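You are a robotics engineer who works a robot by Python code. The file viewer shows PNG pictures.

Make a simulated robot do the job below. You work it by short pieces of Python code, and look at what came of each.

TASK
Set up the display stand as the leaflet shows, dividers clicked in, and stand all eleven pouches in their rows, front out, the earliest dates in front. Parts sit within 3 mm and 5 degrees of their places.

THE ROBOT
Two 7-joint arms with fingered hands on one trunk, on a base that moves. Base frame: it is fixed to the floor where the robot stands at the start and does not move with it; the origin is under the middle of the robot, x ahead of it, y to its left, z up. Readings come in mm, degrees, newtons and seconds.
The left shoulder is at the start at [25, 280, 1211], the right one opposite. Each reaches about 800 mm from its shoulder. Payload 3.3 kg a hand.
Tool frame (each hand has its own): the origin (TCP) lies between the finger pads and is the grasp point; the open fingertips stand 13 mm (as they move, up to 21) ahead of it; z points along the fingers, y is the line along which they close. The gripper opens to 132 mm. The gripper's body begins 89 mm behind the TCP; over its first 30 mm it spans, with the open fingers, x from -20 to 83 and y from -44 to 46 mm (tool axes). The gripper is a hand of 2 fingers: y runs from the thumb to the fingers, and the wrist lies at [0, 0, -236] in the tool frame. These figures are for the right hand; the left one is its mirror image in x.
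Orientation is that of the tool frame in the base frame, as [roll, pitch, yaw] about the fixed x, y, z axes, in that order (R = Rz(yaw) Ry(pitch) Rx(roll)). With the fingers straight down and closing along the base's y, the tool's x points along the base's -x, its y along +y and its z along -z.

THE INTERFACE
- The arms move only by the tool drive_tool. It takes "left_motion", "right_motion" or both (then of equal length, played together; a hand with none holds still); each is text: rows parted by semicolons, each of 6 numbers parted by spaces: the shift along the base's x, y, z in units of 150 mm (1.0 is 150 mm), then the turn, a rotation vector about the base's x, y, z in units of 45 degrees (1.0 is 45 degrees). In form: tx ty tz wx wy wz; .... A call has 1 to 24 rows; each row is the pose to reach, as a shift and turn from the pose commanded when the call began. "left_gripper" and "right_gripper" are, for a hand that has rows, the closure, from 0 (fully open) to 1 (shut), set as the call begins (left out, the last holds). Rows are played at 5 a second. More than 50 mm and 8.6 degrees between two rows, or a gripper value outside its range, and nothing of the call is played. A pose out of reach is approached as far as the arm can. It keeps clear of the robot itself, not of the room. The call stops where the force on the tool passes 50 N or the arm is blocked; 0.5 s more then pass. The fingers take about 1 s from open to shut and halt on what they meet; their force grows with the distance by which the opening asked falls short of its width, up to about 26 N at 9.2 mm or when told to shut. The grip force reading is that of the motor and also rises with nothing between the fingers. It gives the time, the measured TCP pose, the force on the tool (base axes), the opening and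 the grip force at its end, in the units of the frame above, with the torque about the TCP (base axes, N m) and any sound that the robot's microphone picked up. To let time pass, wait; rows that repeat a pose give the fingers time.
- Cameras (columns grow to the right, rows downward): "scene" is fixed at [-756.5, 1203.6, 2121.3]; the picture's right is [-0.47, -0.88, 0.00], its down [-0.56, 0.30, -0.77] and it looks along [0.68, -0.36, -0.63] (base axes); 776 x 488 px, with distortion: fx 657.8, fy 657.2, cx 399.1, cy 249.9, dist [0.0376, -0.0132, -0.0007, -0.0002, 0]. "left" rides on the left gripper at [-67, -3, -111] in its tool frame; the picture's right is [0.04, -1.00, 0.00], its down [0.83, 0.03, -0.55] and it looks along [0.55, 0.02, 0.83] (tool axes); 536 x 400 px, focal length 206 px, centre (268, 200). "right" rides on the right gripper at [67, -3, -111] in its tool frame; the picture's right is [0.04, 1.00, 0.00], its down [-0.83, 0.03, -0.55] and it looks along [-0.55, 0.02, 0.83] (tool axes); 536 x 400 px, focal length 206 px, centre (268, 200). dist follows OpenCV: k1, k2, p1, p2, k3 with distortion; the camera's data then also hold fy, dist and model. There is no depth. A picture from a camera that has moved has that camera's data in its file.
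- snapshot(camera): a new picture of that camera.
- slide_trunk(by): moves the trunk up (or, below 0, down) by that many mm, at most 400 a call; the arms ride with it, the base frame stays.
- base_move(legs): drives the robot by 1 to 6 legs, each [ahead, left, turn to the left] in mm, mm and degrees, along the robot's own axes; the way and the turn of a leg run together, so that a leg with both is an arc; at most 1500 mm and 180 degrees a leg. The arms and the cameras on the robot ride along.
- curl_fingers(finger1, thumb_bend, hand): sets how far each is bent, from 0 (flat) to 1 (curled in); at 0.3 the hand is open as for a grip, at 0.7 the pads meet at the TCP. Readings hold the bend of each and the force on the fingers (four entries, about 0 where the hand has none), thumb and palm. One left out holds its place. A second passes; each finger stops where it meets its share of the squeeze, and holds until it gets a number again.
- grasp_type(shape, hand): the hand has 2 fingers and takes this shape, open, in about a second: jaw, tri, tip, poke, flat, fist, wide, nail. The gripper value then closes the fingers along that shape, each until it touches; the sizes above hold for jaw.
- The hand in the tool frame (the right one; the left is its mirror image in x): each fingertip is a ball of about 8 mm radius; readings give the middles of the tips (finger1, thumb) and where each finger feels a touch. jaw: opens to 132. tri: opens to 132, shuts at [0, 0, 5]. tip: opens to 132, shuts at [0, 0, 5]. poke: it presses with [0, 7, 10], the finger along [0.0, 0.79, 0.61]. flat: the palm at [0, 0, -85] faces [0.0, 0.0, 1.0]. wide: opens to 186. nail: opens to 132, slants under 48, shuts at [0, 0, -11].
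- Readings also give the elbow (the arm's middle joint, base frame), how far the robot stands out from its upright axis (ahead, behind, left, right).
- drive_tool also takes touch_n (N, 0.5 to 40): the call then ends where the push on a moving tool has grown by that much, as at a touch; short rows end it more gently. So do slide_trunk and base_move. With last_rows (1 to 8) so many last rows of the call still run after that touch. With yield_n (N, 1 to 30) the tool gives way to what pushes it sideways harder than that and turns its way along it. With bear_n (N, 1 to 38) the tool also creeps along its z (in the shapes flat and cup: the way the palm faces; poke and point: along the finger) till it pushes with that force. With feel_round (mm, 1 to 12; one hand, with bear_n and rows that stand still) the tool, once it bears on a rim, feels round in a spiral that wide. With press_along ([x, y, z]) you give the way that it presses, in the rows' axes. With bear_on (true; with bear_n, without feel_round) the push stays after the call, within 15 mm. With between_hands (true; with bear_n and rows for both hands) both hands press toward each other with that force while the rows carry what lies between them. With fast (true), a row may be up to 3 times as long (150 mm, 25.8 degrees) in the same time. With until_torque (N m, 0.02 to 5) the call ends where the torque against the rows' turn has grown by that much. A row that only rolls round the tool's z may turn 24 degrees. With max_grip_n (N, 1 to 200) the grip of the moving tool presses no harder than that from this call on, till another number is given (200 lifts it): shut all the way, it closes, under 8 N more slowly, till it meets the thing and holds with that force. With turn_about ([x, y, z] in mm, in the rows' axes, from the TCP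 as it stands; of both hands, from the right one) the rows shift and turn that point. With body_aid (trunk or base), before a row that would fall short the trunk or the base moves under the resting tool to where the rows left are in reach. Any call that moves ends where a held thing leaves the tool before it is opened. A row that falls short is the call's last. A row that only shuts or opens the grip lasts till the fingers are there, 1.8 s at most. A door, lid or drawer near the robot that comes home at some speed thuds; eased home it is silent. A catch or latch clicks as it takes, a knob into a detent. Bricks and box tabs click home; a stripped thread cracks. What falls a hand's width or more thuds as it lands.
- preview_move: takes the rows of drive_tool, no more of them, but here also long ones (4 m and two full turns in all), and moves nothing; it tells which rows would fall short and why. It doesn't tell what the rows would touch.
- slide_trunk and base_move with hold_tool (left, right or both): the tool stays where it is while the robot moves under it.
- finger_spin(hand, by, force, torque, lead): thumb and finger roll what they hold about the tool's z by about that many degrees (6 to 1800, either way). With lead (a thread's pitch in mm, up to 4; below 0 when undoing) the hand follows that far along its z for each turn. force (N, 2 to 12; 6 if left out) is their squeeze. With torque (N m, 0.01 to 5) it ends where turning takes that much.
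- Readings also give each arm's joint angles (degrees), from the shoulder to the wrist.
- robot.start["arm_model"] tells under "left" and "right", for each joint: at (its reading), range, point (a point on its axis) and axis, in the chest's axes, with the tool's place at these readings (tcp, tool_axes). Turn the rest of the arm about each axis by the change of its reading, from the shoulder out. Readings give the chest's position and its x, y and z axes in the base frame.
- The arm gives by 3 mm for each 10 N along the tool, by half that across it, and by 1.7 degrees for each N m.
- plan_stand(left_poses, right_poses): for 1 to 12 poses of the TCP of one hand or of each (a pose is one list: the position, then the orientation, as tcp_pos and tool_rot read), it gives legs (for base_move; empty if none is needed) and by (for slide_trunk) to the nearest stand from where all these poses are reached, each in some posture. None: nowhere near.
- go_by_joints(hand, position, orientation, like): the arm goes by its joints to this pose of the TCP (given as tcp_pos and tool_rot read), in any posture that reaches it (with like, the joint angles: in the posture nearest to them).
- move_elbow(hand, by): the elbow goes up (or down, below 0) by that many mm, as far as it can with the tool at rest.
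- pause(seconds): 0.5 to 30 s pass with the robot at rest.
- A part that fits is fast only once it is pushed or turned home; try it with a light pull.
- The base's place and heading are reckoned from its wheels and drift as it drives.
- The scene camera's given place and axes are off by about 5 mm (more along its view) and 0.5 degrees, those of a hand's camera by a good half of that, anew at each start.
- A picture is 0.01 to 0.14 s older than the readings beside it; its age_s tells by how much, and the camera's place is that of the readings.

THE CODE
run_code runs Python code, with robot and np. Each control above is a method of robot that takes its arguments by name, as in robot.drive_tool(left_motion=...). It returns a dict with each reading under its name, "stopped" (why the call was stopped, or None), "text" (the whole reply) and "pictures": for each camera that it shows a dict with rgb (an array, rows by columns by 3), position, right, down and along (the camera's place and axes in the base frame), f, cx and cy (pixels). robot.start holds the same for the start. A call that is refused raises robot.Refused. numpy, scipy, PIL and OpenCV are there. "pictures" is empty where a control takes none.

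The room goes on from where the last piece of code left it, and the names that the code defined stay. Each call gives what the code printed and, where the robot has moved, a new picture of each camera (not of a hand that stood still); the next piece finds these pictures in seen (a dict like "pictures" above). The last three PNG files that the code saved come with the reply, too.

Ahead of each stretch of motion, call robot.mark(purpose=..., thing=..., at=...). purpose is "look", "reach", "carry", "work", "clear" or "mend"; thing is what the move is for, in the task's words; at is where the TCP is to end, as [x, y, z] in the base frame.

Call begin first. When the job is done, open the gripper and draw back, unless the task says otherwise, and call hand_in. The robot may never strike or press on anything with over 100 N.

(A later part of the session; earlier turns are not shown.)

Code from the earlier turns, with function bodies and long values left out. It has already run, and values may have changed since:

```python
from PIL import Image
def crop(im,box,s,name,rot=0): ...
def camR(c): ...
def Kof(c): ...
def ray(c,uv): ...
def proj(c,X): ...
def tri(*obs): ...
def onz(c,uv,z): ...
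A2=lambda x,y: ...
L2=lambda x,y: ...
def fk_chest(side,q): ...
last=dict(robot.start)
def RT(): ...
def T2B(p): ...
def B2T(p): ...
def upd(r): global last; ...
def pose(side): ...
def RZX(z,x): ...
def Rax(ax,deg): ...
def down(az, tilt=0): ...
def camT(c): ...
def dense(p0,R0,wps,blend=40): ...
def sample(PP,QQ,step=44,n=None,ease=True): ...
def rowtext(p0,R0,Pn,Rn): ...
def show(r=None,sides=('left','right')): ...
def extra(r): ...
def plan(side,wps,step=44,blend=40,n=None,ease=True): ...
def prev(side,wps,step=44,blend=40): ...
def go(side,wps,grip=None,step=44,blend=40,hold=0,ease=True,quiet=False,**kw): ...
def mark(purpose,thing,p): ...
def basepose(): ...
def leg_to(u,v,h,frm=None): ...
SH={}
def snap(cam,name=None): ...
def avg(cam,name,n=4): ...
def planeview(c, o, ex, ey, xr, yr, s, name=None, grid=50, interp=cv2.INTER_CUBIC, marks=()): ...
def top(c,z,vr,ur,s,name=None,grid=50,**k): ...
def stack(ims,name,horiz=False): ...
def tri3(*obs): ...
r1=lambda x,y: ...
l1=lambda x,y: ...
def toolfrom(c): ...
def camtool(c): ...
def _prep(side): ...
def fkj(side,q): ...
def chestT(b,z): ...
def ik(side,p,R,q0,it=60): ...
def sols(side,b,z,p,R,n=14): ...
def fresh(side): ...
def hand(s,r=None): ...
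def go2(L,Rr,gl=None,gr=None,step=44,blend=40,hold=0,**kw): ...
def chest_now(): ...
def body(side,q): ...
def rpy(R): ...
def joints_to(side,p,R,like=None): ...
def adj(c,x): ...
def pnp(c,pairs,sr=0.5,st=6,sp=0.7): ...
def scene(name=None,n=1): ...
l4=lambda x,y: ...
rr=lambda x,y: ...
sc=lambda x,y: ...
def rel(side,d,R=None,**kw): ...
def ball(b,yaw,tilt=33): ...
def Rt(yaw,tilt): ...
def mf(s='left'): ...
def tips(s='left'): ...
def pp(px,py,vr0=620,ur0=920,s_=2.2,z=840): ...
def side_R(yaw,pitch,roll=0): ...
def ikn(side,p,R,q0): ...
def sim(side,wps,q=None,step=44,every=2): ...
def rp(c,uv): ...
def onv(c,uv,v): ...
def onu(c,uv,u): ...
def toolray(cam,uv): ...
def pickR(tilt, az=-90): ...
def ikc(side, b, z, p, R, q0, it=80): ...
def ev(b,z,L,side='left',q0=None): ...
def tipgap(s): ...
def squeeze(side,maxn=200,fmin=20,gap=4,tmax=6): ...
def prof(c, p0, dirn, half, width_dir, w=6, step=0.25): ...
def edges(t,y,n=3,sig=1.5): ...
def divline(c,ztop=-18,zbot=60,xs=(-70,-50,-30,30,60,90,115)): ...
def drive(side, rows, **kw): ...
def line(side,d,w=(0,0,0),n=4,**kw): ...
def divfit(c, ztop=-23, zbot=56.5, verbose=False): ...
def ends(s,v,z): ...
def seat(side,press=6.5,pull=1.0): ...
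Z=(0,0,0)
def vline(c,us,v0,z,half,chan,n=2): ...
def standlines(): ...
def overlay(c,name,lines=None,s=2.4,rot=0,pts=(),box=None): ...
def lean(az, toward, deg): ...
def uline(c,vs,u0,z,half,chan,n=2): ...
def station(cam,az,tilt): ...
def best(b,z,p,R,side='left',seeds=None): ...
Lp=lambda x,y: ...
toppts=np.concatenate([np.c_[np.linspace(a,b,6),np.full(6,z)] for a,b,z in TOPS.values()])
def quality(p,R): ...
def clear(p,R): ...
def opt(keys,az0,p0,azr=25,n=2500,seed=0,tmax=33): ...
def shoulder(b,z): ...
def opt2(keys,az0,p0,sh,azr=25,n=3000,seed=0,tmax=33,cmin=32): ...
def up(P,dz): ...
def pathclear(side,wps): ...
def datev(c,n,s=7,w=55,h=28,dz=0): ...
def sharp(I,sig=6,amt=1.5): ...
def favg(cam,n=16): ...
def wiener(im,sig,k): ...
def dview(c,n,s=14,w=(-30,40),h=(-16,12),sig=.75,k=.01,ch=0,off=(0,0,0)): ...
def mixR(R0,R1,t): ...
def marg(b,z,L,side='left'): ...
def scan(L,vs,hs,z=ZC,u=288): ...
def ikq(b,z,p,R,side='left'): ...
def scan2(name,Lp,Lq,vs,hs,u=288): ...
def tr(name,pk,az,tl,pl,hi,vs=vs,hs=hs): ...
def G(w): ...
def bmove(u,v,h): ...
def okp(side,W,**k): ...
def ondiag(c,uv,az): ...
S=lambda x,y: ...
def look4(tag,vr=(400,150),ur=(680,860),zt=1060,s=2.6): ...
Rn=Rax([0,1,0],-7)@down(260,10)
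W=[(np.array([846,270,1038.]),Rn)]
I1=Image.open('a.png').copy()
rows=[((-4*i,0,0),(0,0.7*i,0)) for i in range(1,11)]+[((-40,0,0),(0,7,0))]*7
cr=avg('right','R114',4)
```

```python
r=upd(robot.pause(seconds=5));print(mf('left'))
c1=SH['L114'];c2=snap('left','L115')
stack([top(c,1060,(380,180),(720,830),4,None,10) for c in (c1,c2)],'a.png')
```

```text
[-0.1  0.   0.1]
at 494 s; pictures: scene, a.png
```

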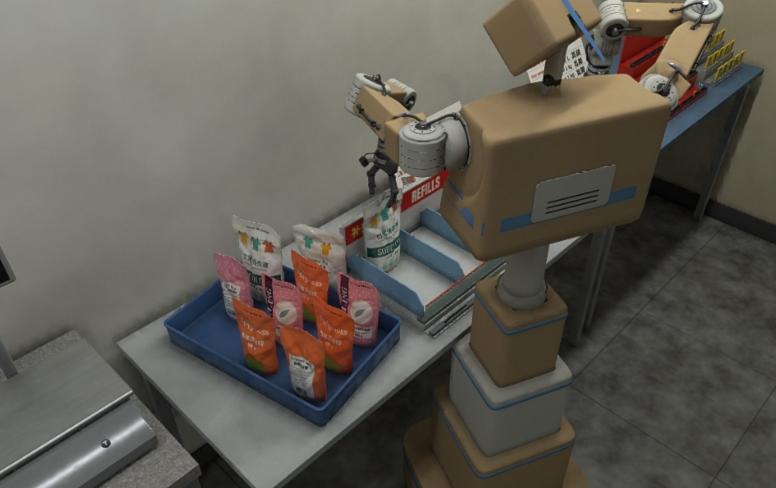

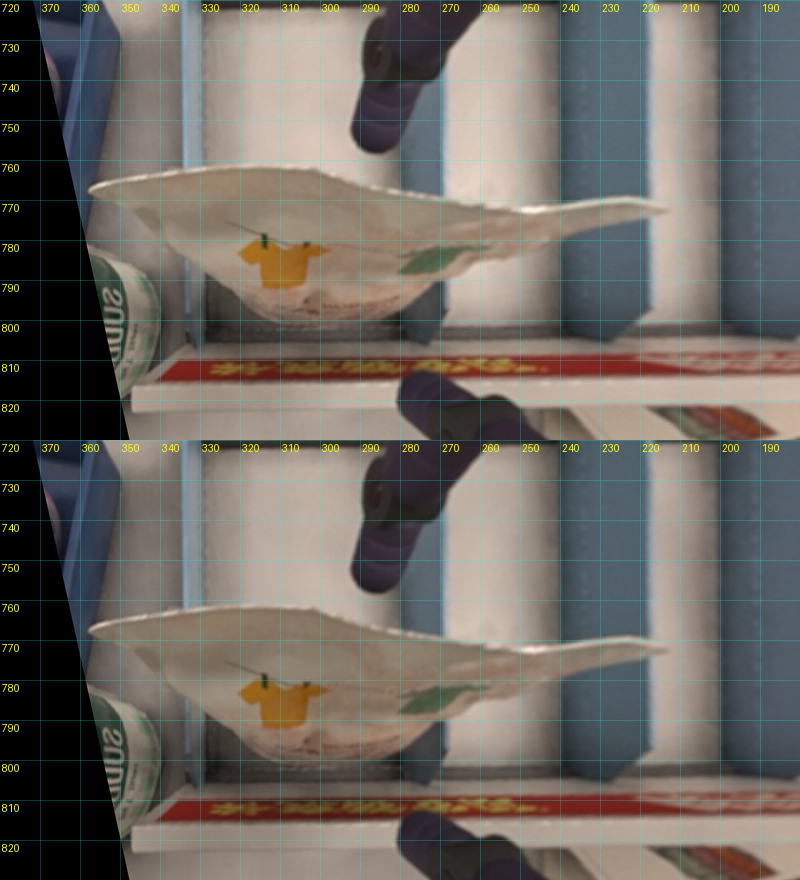

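```python
vs=np.arange(130,560,40);hs=[-18,-24,-30,-36,-42]
for tl in (-10,-18):
    R=down(11,tl);R2=down(-91,tl)
    scan2('Pb t%d'%tl,[((932,698,930),R),((925,698,1165),R)],[((788,106,952),R2),((770,106,1062),R2),((680,106,1165),R2)],vs,hs)
c=SH['L95'];print(tri((c,(938/2.5,213/2.5)),(SH['L96'],(457,57))))
stack([top(SH['L95'],988,(780,560),(820,1050),3,None,20),top(SH['L96'],988,(780,560),(820,1050),3,None,20)],'a.png',True)
```

```text
Pb t-10  v: 130 170 210 250 290 330 370 410 450 490 530  |  130 170 210 250 290 330 370 410 450 490 530
   h  -18   .   .   .   .   .   .   .   .   .   .   .  |   25   .   .   .   .   .   .   .   .   .   .
   h  -24   .   .   .   .   .   .   .   .   .   .   .  |   26  27   .   .   .   .   .   .   .   .   .
   h  -30   .   .   .   .   .   .   7   9  10  12  13  |   22  26  27   .   .   .   .   .   .   .   .
   h  -36   .   .   .   .   .   .   .   2   5   7   9  |   14  22  26  26   .   .   .   .   .   .   .
   h  -42   .   .   .   .  16   7   .   .   .   .   3  |    6  14  22  25  26   .   .   .   .   .   .
Pb t-18  v: 130 170 210 250 290 330 370 410 450 490 530  |  130 170 210 250 290 330 370 410 450 490 530
   h  -18   .   .   .   .   .   .   .   .   .   .   .  |   30  25   .   .   .   .   .   .   .   .   .
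   h  -24   .   .   .   .   .  13  13  14  15  15  16  |   24  29  28   .   .   .   .   .   .   .   .
   h  -30   .   .   .   .   6   7   8   9  11  12  13  |   17  24  29  30   .   .   .   .   .   .   .
   h  -36   .   .   .  10   6   3   1   2   4   7   9  |    9  16  24  29  29   .   .   .   .   .   .
   h  -42   .   .   .  25  23  19  11   1   .   .   3  |    2   8  16  24  28  29   .   .   .   .   .
(array([994.3, 710.4, 981.6]), array([0.7, 0.7]))
at 494 s; pictures: a.png
```

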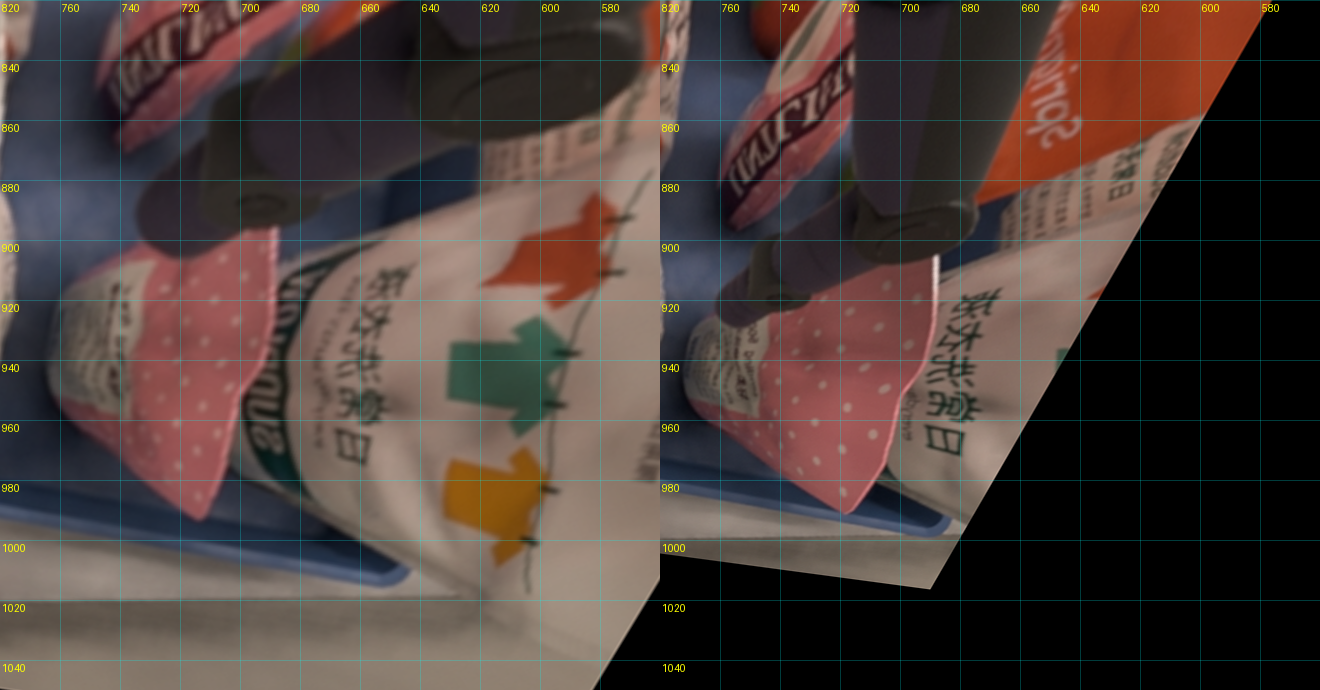

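```python
vs=np.arange(10,500,40);hs=[-6,-12,-18,-24,-30,-36]
for tl in (10,):
    R=down(193,tl);R2=down(-91,tl)
    scan2('P2 t%d'%tl,[((757,660,930),R),((750,660,1165),R)],[((788,106,952),R2),((770,106,1062),R2),((680,106,1165),R2)],vs,hs)
vs=np.arange(-70,500,40)
R=down(191,0);R2=down(-91,0)
scan2('O1 t0',[((737,770,930),R),((730,770,1165),R)],[((786,-37,952),R2),((770,-37,1062),R2),((680,-37,1165),R2)],vs,hs)
```

```text
P2 t10  v:  10  50  90 130 170 210 250 290 330 370 410 450 490  |   10  50  90 130 170 210 250 290 330 370 410 450 490
   h   -6   .   .   .  11  10  11  12  13  15  16  18  19  20  |    .   .   .   .   .   .   .   .   .   .   .   .   .
   h  -12   .   .   3   2   2   4   6   8  11  13  15  17  19  |    3   .   .   .   .   .   .   .   .   .   .   .   .
   h  -18   .   .   .   .   .   .   .   0   4   8  11  14  16  |   17  15   .   .   .   .   .   .   .   .   .   .   .
   h  -24   .   .  21  26  23  17   3   .   .   0   6  10  13  |   17  17  17   .   .   .   .   .   .   .   .   .   .
   h  -30   .   .  22  23  24  26  22  17   3   .   .   4   9  |   15  17  17  17   .   .   .   .   .   .   .   .   .
   h  -36   .   .  18  16  16  17  19  14   9   5   .   .   3  |    7  14  17  17  17   .   .   .   .   .   .   .   .
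O1 t0  v: -70 -30  10  50  90 130 170 210 250 290 330 370 410 450 490  |  -70 -30  10  50  90 130 170 210 250 290 330 370 410 450 490
   h   -6   .   .   .   .   .   .   .   .   .   8   9  10  12  14  16  |    .   .   .   .   .   .   .   .   .   .   .   .   .   .   .
   h  -12   .   .   .   .   .   .   .   .   0   1   3   5   8  10  13  |    .   .   .   .   .   .   .   .   .   .   .   .   .   .   .
   h  -18   .   .   .   .   .   .   .   .   .   .   .   .   0   5   8  |   22  15   .   .   .   .   .   .   .   .   .   .   .   .   .
   h  -24   .   .   .   .   .   .   .  20  21  23   8   .   .   .   1  |   22  22  18   .   .   .   .   .   .   .   .   .   .   .   .
   h  -30   .   .   .   .   .   .   .  23  24  24  25  26  21   .   .  |   19  22  22  21   .   .   .   .   .   .   .   .   .   .   .
   h  -36   .   .   .   .   .   .   .  20  18  18  19  20  18  13  10  |   11  18  22  22  21   .   .   .   .   .   .   .   .   .   .
at 494 s; pictures: none, as the robot has not moved
```

```python
TOPS={'P1':((555,506),(679,536),990),'O3':((530,624),(660,638),990),'O4':((709,548),(844,558),990),'P2':((695,645),(820,676),990),'O1':((675,757),(802,782),990),'W2':((865,571),(1035,605),1045),'O2b':((511,731),(640,763),985),'Pb':((868,683),(994,710),988),'Wp':((769,464),(929,494),1035),'W1':((767,359),(773,194),1064)}
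def settops():
    global toppts
    toppts=np.concatenate([np.c_[np.linspace(a,b,8),np.full(8,z)] for a,b,z in TOPS.values()])
settops()
mark('clear','white pouch dated 03 DEC 29',[780,270,1105])
r=go('left',[(np.array([780,270,1105.]),down(258,10))],step=30)
mark('reach','pink pouch dated 10 OCT 29',[757,660,931])
bmove(288,300,-6)
Rk=down(193,10);p,R=pose('left');print(p)
W=[(np.array([750,590,1085.]),mixR(R,Rk,.6)),(np.array([757,660,1035.]),Rk)];pc=pathclear('left',W);print(pc)
def hover(tag,zt=988,w=90,s=4):
    cl=avg('left','L'+tag,3);p,R=pose('left')
    A=Image.fromarray(cl['rgb']).resize((964,720),Image.LANCZOS)
    B=top(cl,zt,(p[1]+w,p[1]-w),(p[0]-w,p[0]+w),s,None,grid=10,marks=[(p[1],p[0])])
    stack([A,B],'a.png',True);print('cam',cl['position']);return cl
if pc.min()>20 and okp('left',W):
    r=go('left',W,grip=G(62));cl=hover('116')
```

```text
>> left joints allow a turn about the tool's z of: [170.0, -190.0]
  >> stops so far: 1
t 495.0 stopped: None {}
left p [ 776.3  271.  1104.7] z [0.035, 0.167, -0.985] x [-0.203, -0.964, -0.17] F [-0.   0.2  0.7] M [-0.01, 0.0, -0.02] w 66.4 gf 0.1 
   q [101.8, 8.9, -122.7, 76.1, -72.4, 16.5, -11.9] elbow [ 696.3  404.  1482.2]
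base None [287.5 300.3  -5.5] chest z 1439.3
[ 743.8  471.7 1104. ]
[58. 59. 61. 63. 66. 69. 73. 76. 81. 85. 89. 87. 86. 85. 84. 83. 82. 78. 71. 64. 58. 52. 47. 44. 42. 41. 41.]
13 rows: every row is in reach
left fingertips at the last pose, as now bent (base frame): [[496.0, 897.0, 1031.0], [539.0, 826.0, 1031.0]]
  >> left joints allow a turn about the tool's z of: [60.0, -310.0]
  >> stops so far: 1
t 500.7 stopped: None {}
left p [ 754.9  658.9 1034.4] z [0.166, 0.037, -0.985] x [-0.96, -0.223, -0.17] F [-1.2  0.1 -1. ] M [0.05, -0.02, 0.01] w 61.6 gf 0.1 
   q [93.7, 49.0, -122.1, 90.3, -55.5, -6.3, -120.2] elbow [ 563.3  760.3 1435.3]
cam [ 802.   667.7 1154.5]
at 501 s; pictures: scene, right, left, a.png
```

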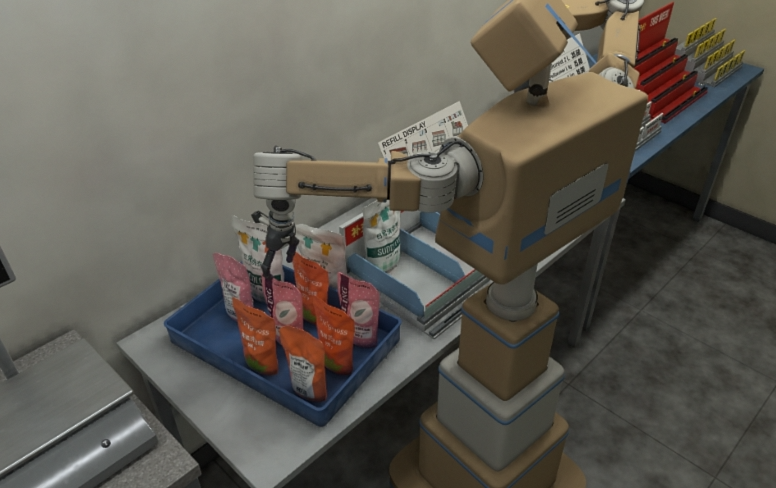

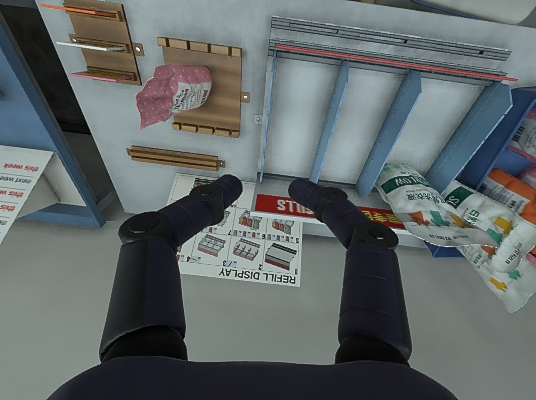

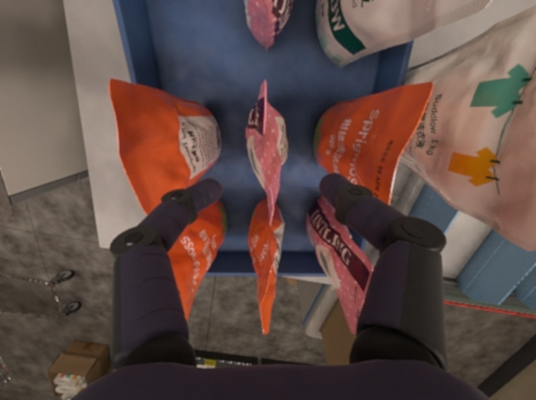

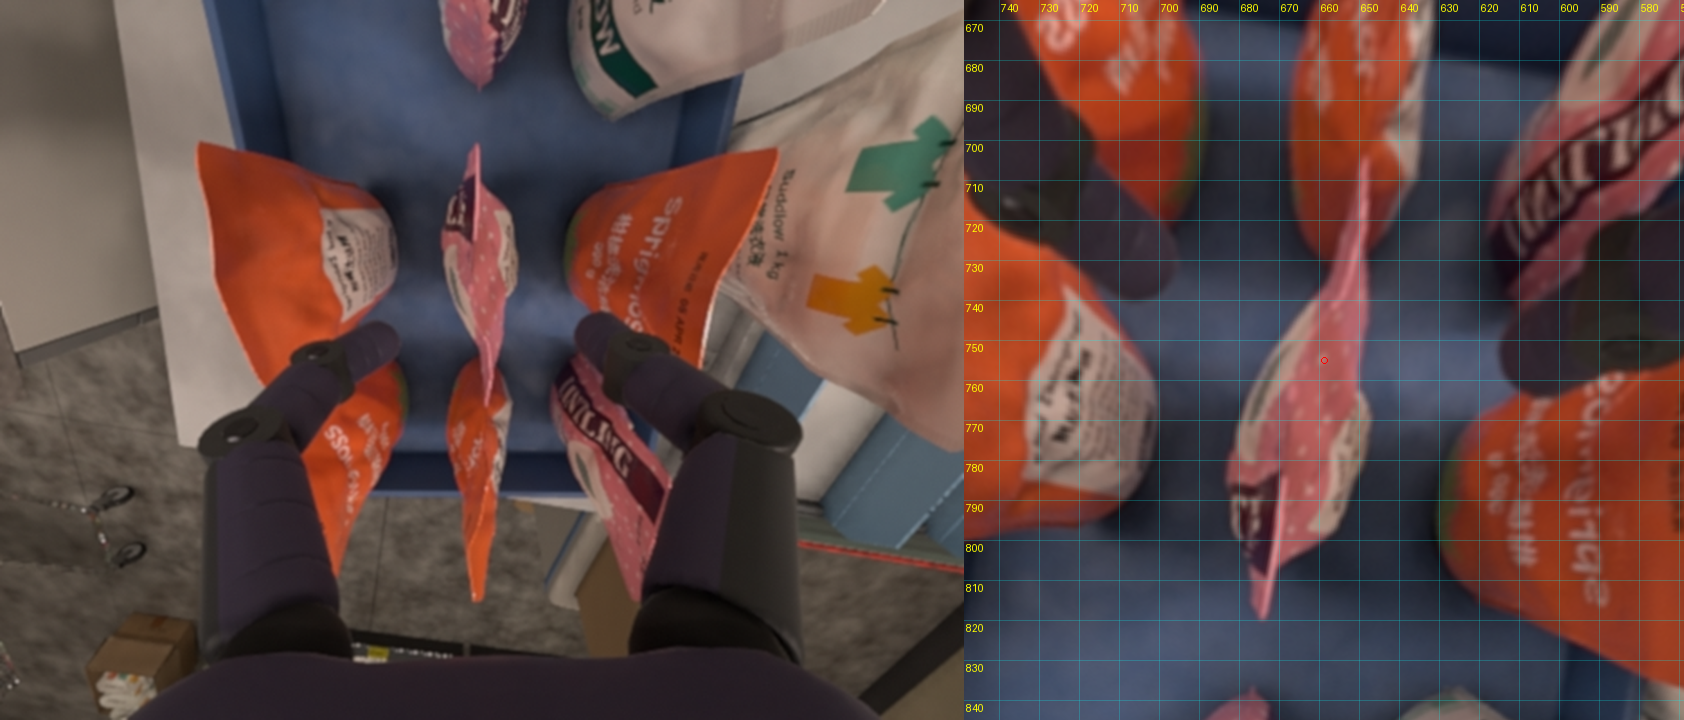

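```python
Rk=down(192.5,10)
r=go('left',[(np.array([760,661.5,935.]),Rk)],step=32)
r=squeeze('left',maxn=16,fmin=13,gap=4,tmax=5)
cl=snap('left','L117');Image.fromarray(cl['rgb']).resize((964,720),Image.LANCZOS).save('a.png')
print(hand('left'))
```

```text
>> left joints allow a turn about the tool's z of: [50.0, -360.0]
  >> stops so far: 1
t 502.1 stopped: None {}
left p [762.3 662.4 935.3] z [0.166, 0.038, -0.985] x [-0.962, -0.212, -0.17] F [0.3 0.6 0. ] M [0.05, -0.01, -0.02] w 61.6 gf 0.1 
   q [78.1, 41.1, -123.6, 73.1, -41.9, -5.9, -126.3] elbow [ 579.7  730.4 1372.5]
  504.2 gap 10.6 gf 0.1 [0.64, 0.7] [ 0.  -0.1 -0.1]
  504.7 gap -0.4 gf 15.4 [0.67, 0.7] [-0.1 -0.1  0.2]
[[0.3, 11.9, 5.1], [-0.1, -3.7, 5.0]] [array([759.8, 674.3, 930. ]), array([763.6, 659.1, 930.1])]
{'ft_force': [-0.8, 0.3, -0.3], 'mean force': [-0.08, -0.13, 0.16], 'ft_torque': [-0.01, 0.01, -0.01], 'gripper_width': 0.2, 'finger_force': 15.4, 'shape': 'jaw', 'bend': [0.67, 0.7], 'finger forces': [0.0, 0.0, 0.0, 0.0, 0.1, 0.1], 'fingertips': [[0.3, 11.9, 5.1], [-0.1, -3.7, 5.0]]}
None
at 505 s; pictures: scene, left, a.png
```

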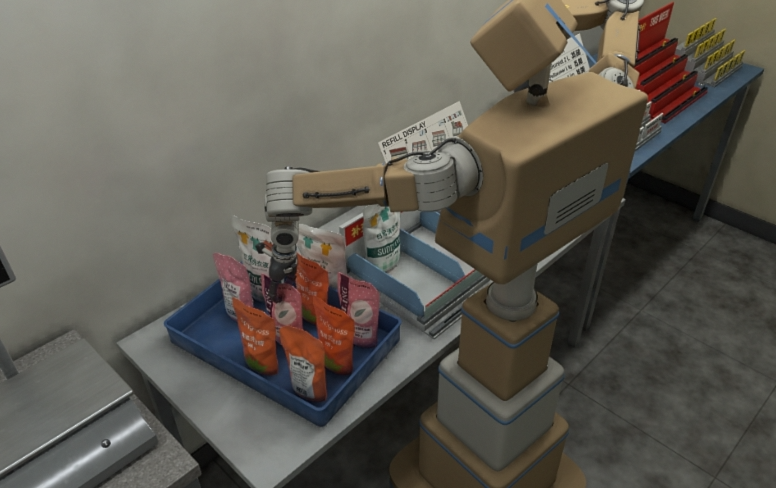

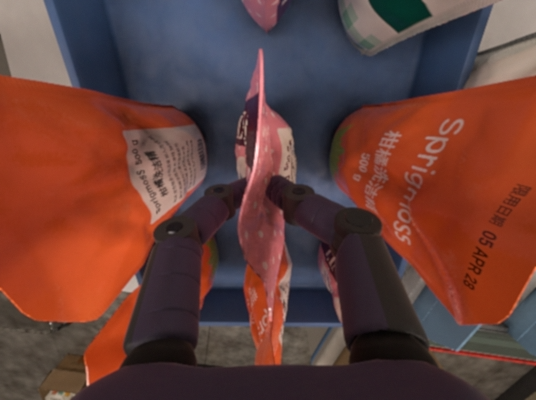

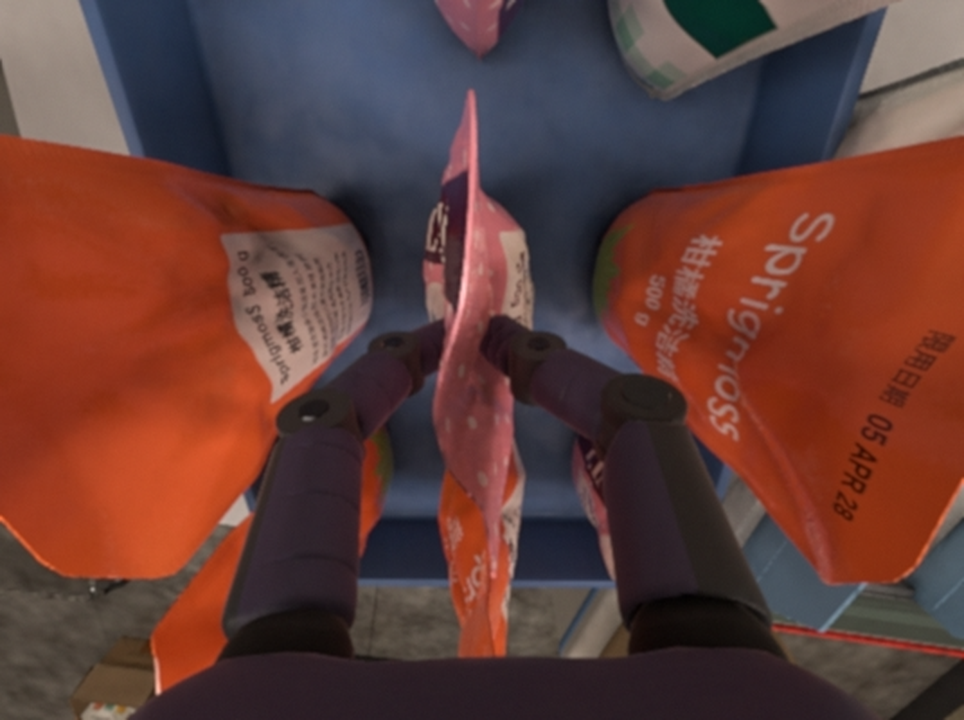

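```python
mark('carry','pink pouch dated 10 OCT 29',[788,106,958])
r=drive('left',[((0,0,z),Z) for z in (5,14,28,44,56,60)])
c1=snap('left','L118');print(last['left_fingertips'])
r=upd(robot.pause(seconds=2));print(mf('left'),last['left_fingertips'],last['left_finger_force'])
c2=snap('left','L119')
stack([Image.fromarray(c['rgb']).crop((190,20,350,360)).resize((480,1020),Image.LANCZOS) for c in (SH['L117'],c1,c2)],'a.png',True)
```

```text
>> left joints allow a turn about the tool's z of: [60.0, -320.0]
  >> stops so far: 1
t 506.6 stopped: None {}
left p [763.  661.5 996.6] z [0.169, 0.039, -0.985] x [-0.962, -0.211, -0.174] F [-0.2  0.8 -5.1] M [-0.05, 0.01, -0.03] w 0.2 gf 15.8 
   q [87.3, 46.4, -122.0, 83.8, -50.4, -7.0, -123.6] elbow [ 571.1  747.6 1414.1]
[[0.2, 14.1, 6.5], [0.1, -3.1, 4.0]]
[-0.1 -0.1 -5.1] [[0.0, 16.9, 9.0], [-0.3, 1.3, 1.3]] 15.9
at 509 s; pictures: scene, left, a.png
```

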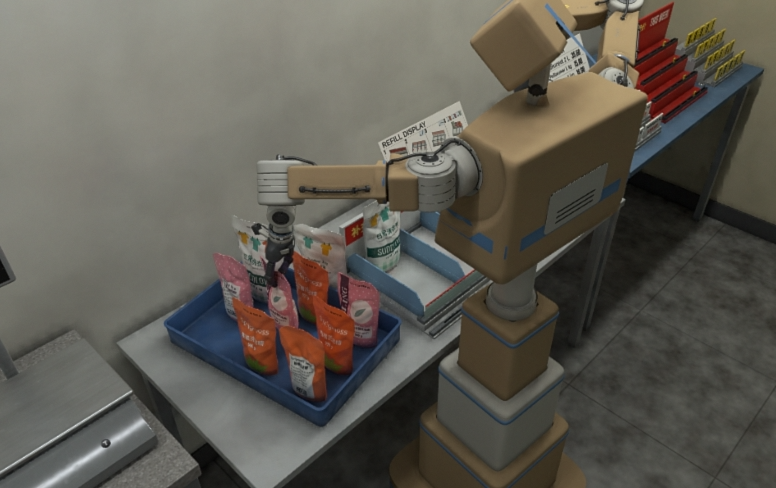

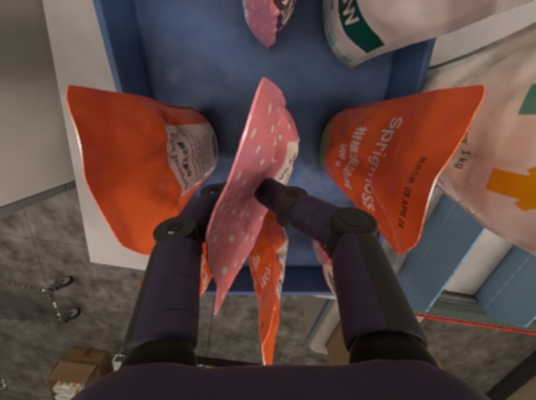

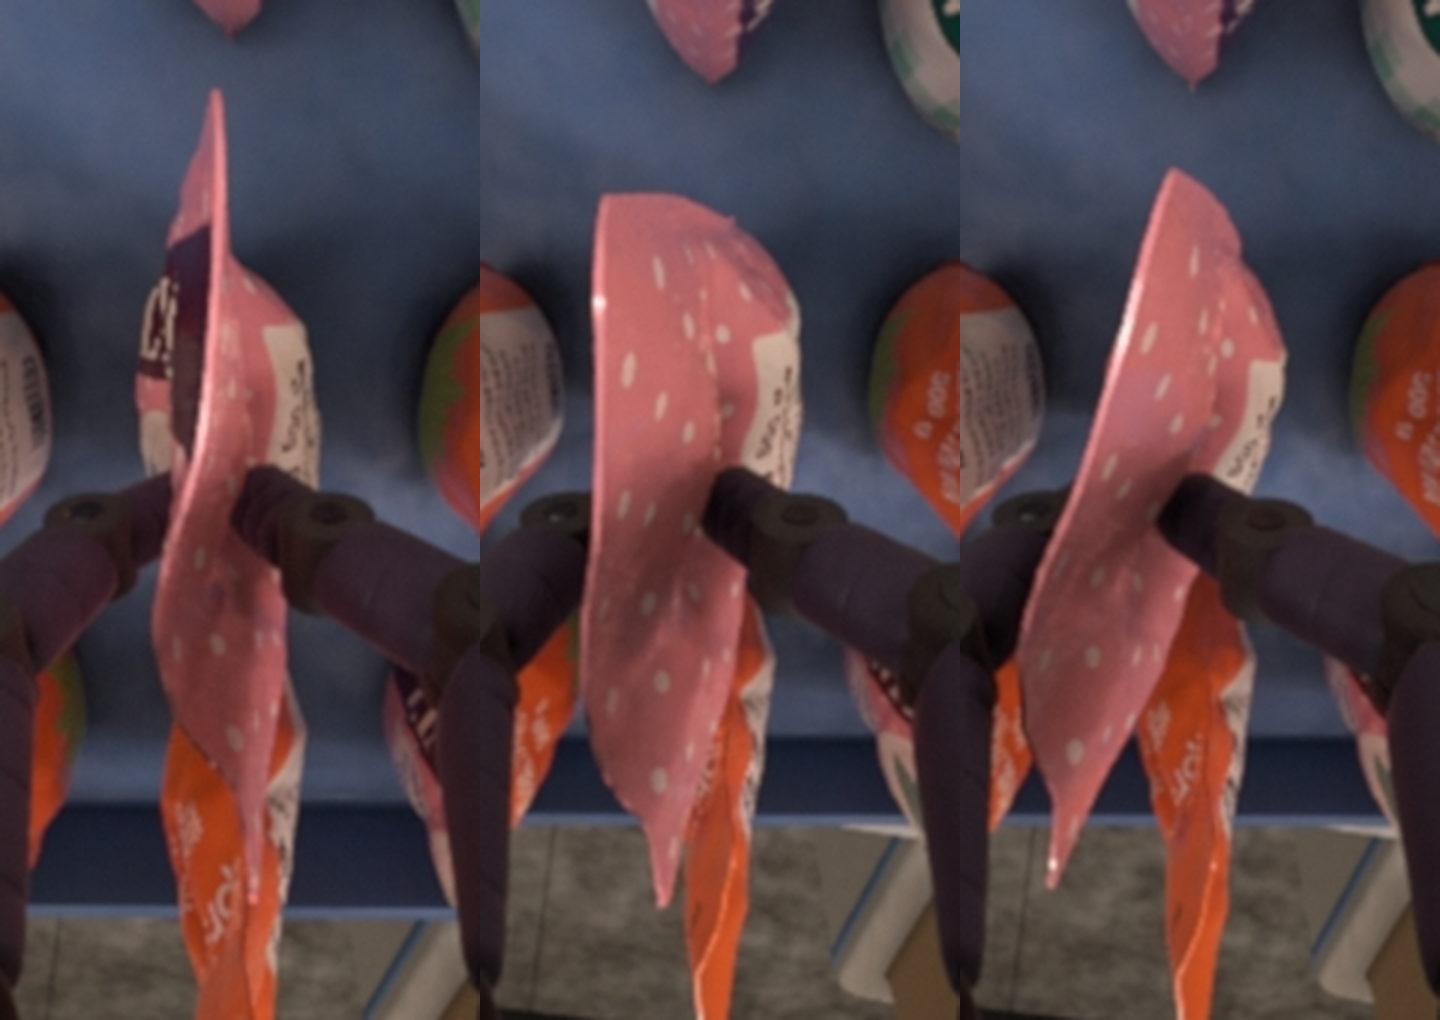

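```python
r=upd(robot.pause(seconds=2));print(mf('left'),last['left_fingertips'],last['left_finger_force'],last['left_bend'])
c3=snap('left','L120')
stack([Image.fromarray(c['rgb']).crop((190,20,350,360)).resize((480,1020),Image.LANCZOS) for c in (c2,c3)],'a.png',True)
```

```text
[ 0.1 -0.2 -5.2] [[0.1, 19.9, 9.5], [0.1, 5.9, -0.5]] 15.8 [0.61, 0.89]
at 513 s; pictures: scene, a.png
```

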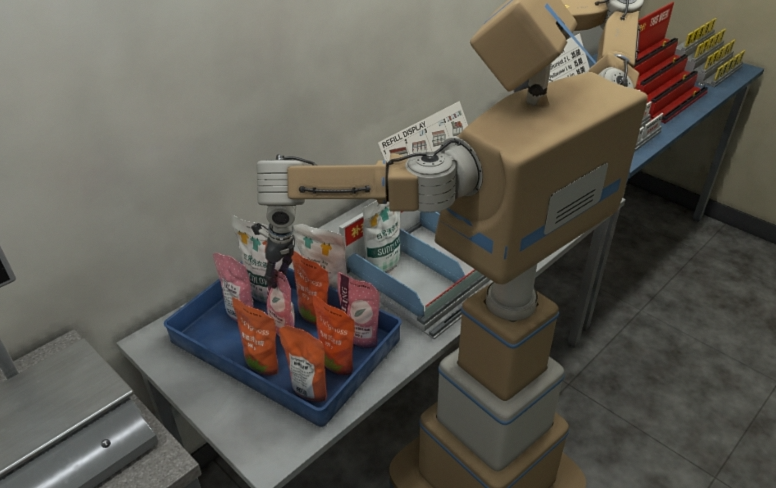

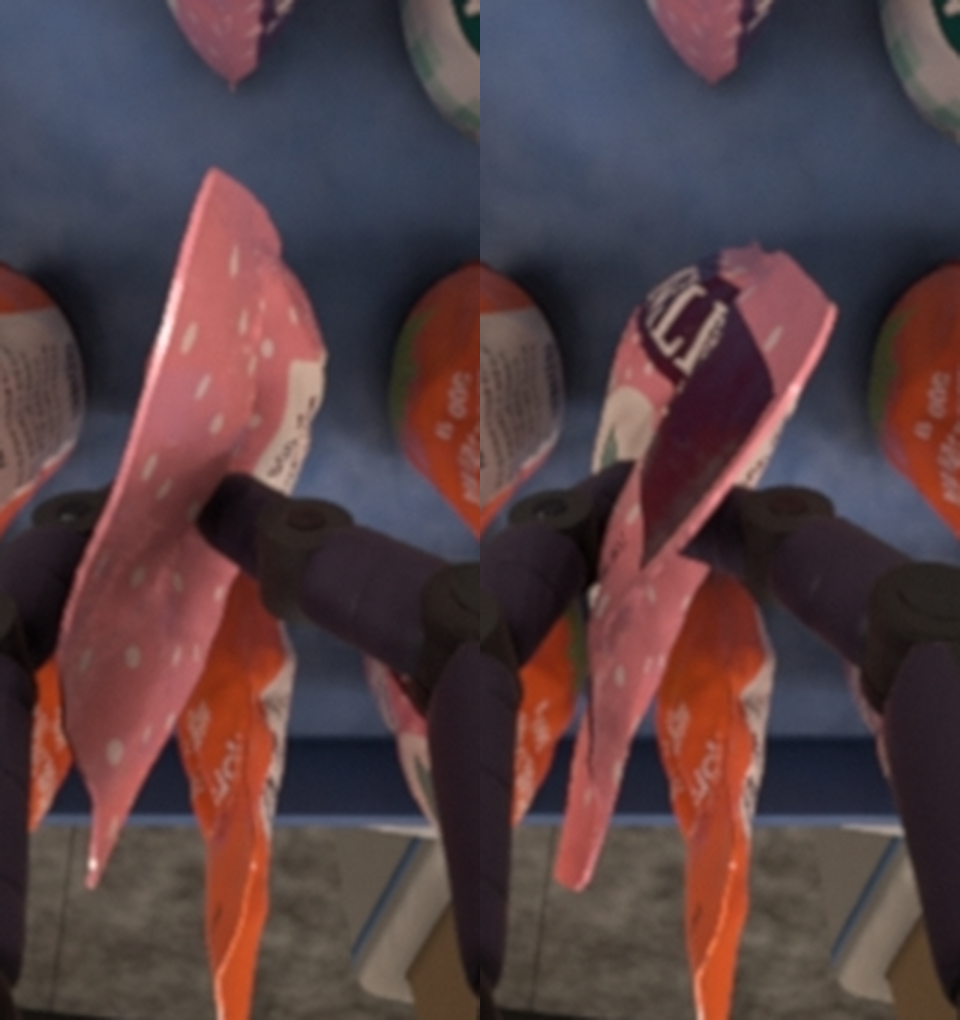

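```python
mark('mend','pink pouch dated 10 OCT 29',[762,658,938])
r=drive('left',[((1,-2,-14),Z),((1,-5,-30),Z),((1,-7,-42),Z)])
print(last['left_fingertips'],last['left_bend'])
r=drive('left',[((0,0,-3*i),Z) for i in range(1,9)],touch_n=3.5)
print(mf('left'),last['left_fingertips'],last['left_finger_force'],last['left_bend'])
c4=snap('left','L121');cs=scene('S121')
Image.fromarray(c4['rgb']).resize((964,720),Image.LANCZOS).save('a.png');crop(cs['rgb'],(220,210,350,370),6,'b.png')
```

```text
>> left joints allow a turn about the tool's z of: [60.0, -360.0]
  >> stops so far: 1
t 514.7 stopped: None {}
left p [763.  653.9 953.9] z [0.169, 0.039, -0.985] x [-0.962, -0.211, -0.174] F [ 0.9  0.3 -7.7] M [0.0, 0.01, 0.0] w 0.2 gf 16.0 
   q [80.4, 42.1, -122.3, 76.7, -45.0, -7.1, -124.9] elbow [ 577.9  728.2 1384.9]
[[0.0, 14.8, 8.0], [-0.6, -1.9, 5.8]] [0.65, 0.71]
  >> left joints allow a turn about the tool's z of: [60.0, -360.0]
  >> stops so far: 1
  >> stopped in row 4 (left hand): the force on the tool changed by as much as was asked; the commanded pose now lies on the row's line, as far along as the tool got
t 516.0 stopped: stopped in row 4 (left hand): the force on the tool changed by as much as was asked; the commanded pose now lies on the row's line, as far along as the tool got {}
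left p [763.3 653.8 950.5] z [0.169, 0.041, -0.985] x [-0.962, -0.211, -0.174] F [ 1.2  0.5 -1.2] M [-0.01, 0.0, -0.02] w 0.2 gf 16.2 
   q [79.9, 41.8, -122.3, 75.8, -44.5, -6.9, -125.2] elbow [ 578.2  729.8 1379.6]
[ 1.2  0.5 -1.2] [[0.0, 10.2, 6.6], [0.6, -7.7, 8.1]] 16.2 [0.69, 0.7]
at 516 s; pictures: scene, left, a.png, b.png
```

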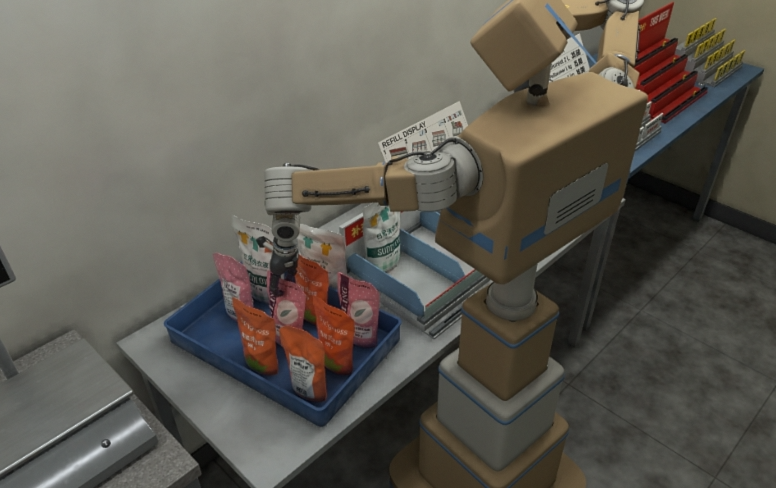

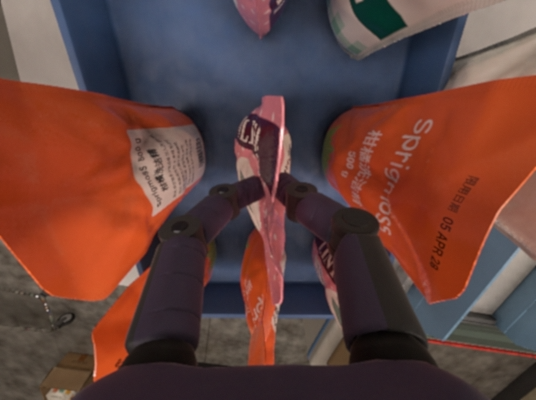

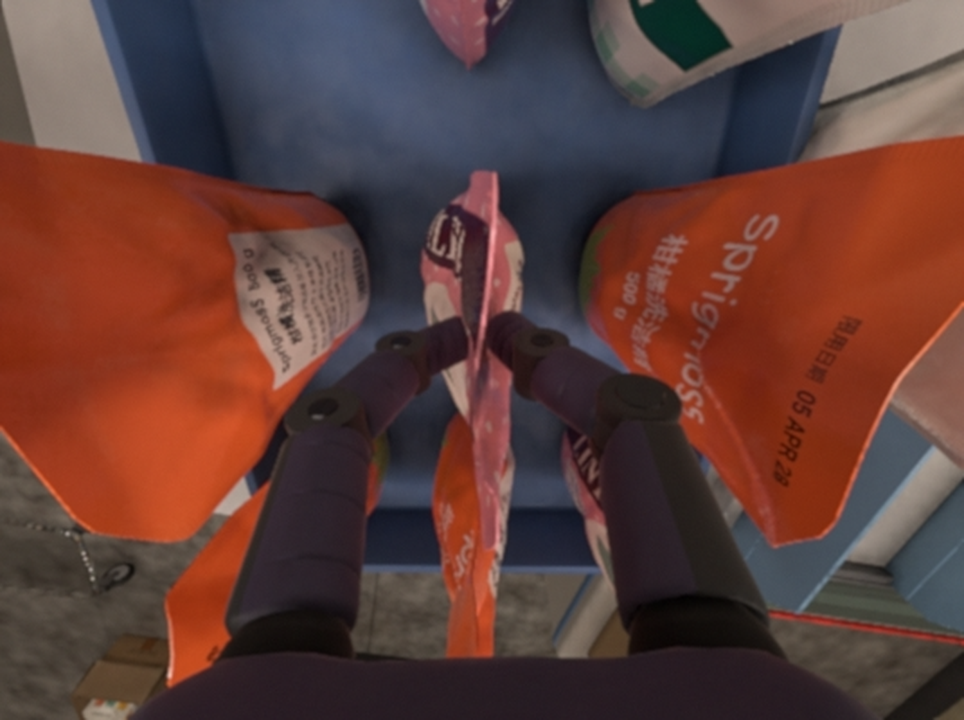

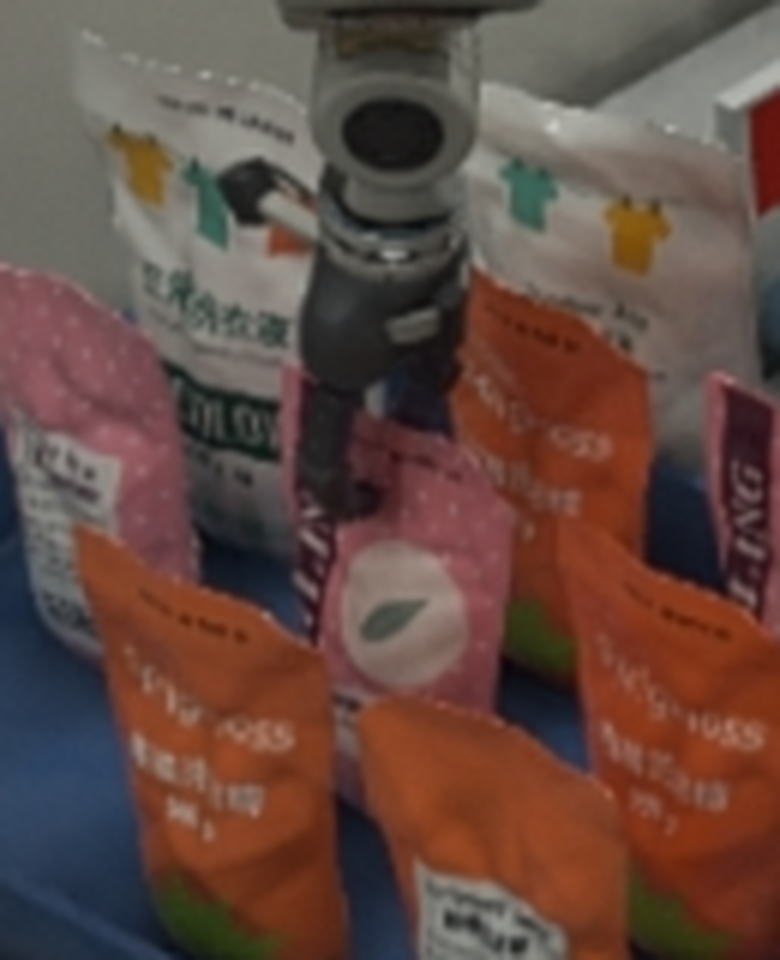

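```python
r=drive('left',[((0,0,0),Z),((0,1,0),Z),((-0.5,3,-6),Z),((-1,5,-14),Z),((-1,5,-19),Z)],left_gripper=G(48),max_grip_n=200)
c4=snap('left','L122')
r=squeeze('left')
c5=snap('left','L123')
stack([Image.fromarray(c['rgb']).crop((150,20,390,360)).resize((720,1020),Image.LANCZOS) for c in (c4,c5)],'a.png',True)
```

```text
>> left joints allow a turn about the tool's z of: [60.0, -360.0]
  >> stops so far: 1
t 518.9 stopped: None {}
left p [761.2 660.7 928.5] z [0.169, 0.041, -0.985] x [-0.962, -0.211, -0.174] F [0.4 1.2 0. ] M [-0.02, 0.02, 0.01] w 48.6 gf 0.0 
   q [76.7, 40.6, -122.8, 71.9, -41.6, -6.1, -126.8] elbow [ 580.7  723.7 1367.6]
  521.0 gap 2.7 gf 4.6 [0.67, 0.7] [ 0.1  0.1 -0.1]
  521.5 gap 0.1 gf 25.7 [0.67, 0.7] [0.  0.2 0.4]
[[0.1, 10.7, 7.0], [-0.3, -5.2, 4.8]] [array([760.1, 671.5, 922.1]), array([763.6, 656. , 924.3])]
at 522 s; pictures: scene, left, a.png
```

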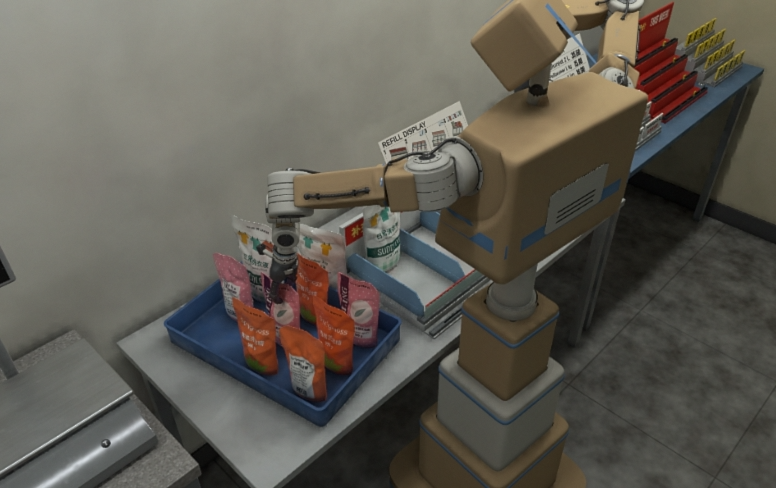

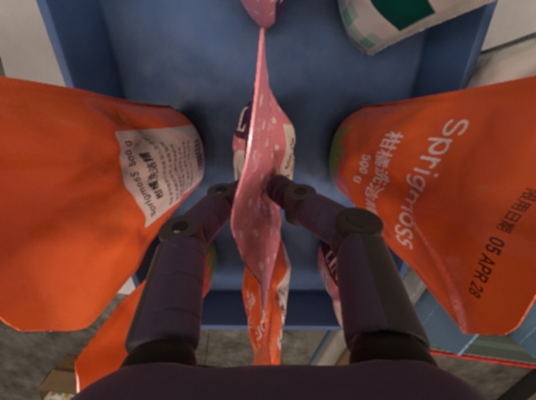

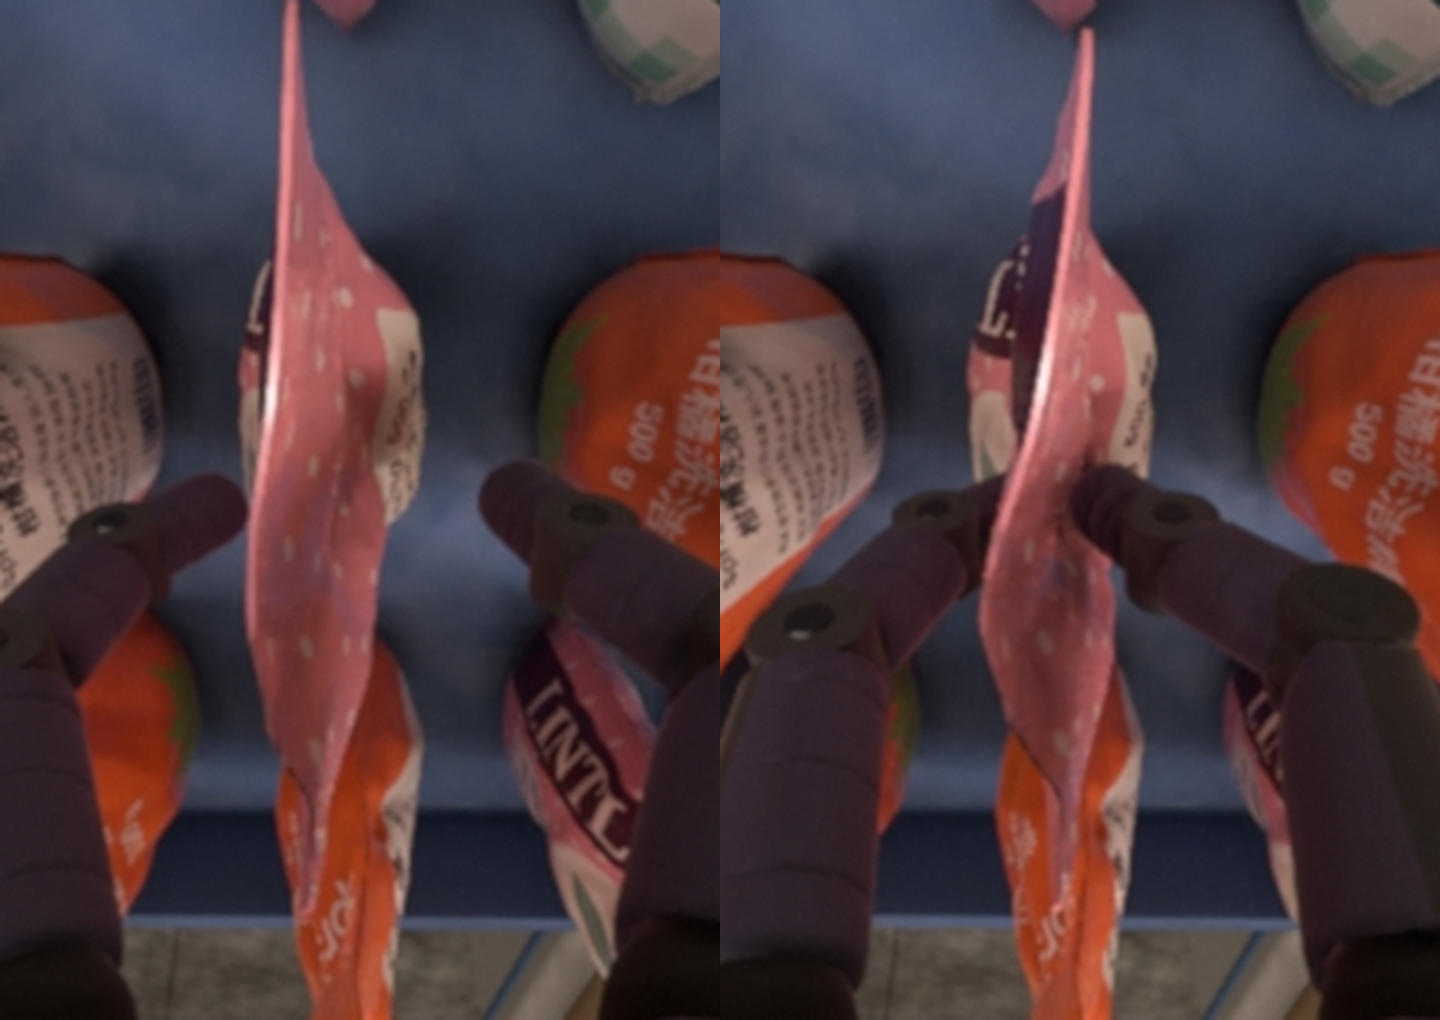

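```python
p,R=pose('left')
W1_=[(np.array([760,660,1174.]),R)]
W2_=[(np.array([715,575,1176.]),down(245,10)),(np.array([669,458,1176.]),down(293.5,10))]
a=okp('left',W1_+W2_,step=48)
mark('carry','pink pouch dated 10 OCT 29',[788,106,952])
if a:
    r=go('left',W1_,step=40);print(last['left_fingertips'],last['left_bend'])
    c1=snap('left','L124')
stack([Image.fromarray(c['rgb']).crop((150,20,390,360)).resize((720,1020),Image.LANCZOS) for c in (c5,c1)],'a.png',True)
```

```text
19 rows: every row is in reach
left fingertips at the last pose, as now bent (base frame): [[480.0, 630.0, 1166.0], [490.0, 636.0, 1180.0]]
  >> left joints allow a turn about the tool's z of: [60.0, -290.0]
  >> stops so far: 1
t 526.3 stopped: None {}
left p [ 762.3  659.6 1174. ] z [0.169, 0.039, -0.985] x [-0.962, -0.211, -0.174] F [-0.1 -0.1 -4.5] M [-0.04, 0.02, 0.04] w 0.0 gf 25.6 
   q [114.5, 51.1, -118.9, 97.1, -73.9, 4.8, -117.4] elbow [ 546.6  767.9 1508.4]
[[-0.9, 20.3, 10.9], [0.5, 9.3, -4.2]] [0.61, 0.93]
at 526 s; pictures: scene, left, a.png
```

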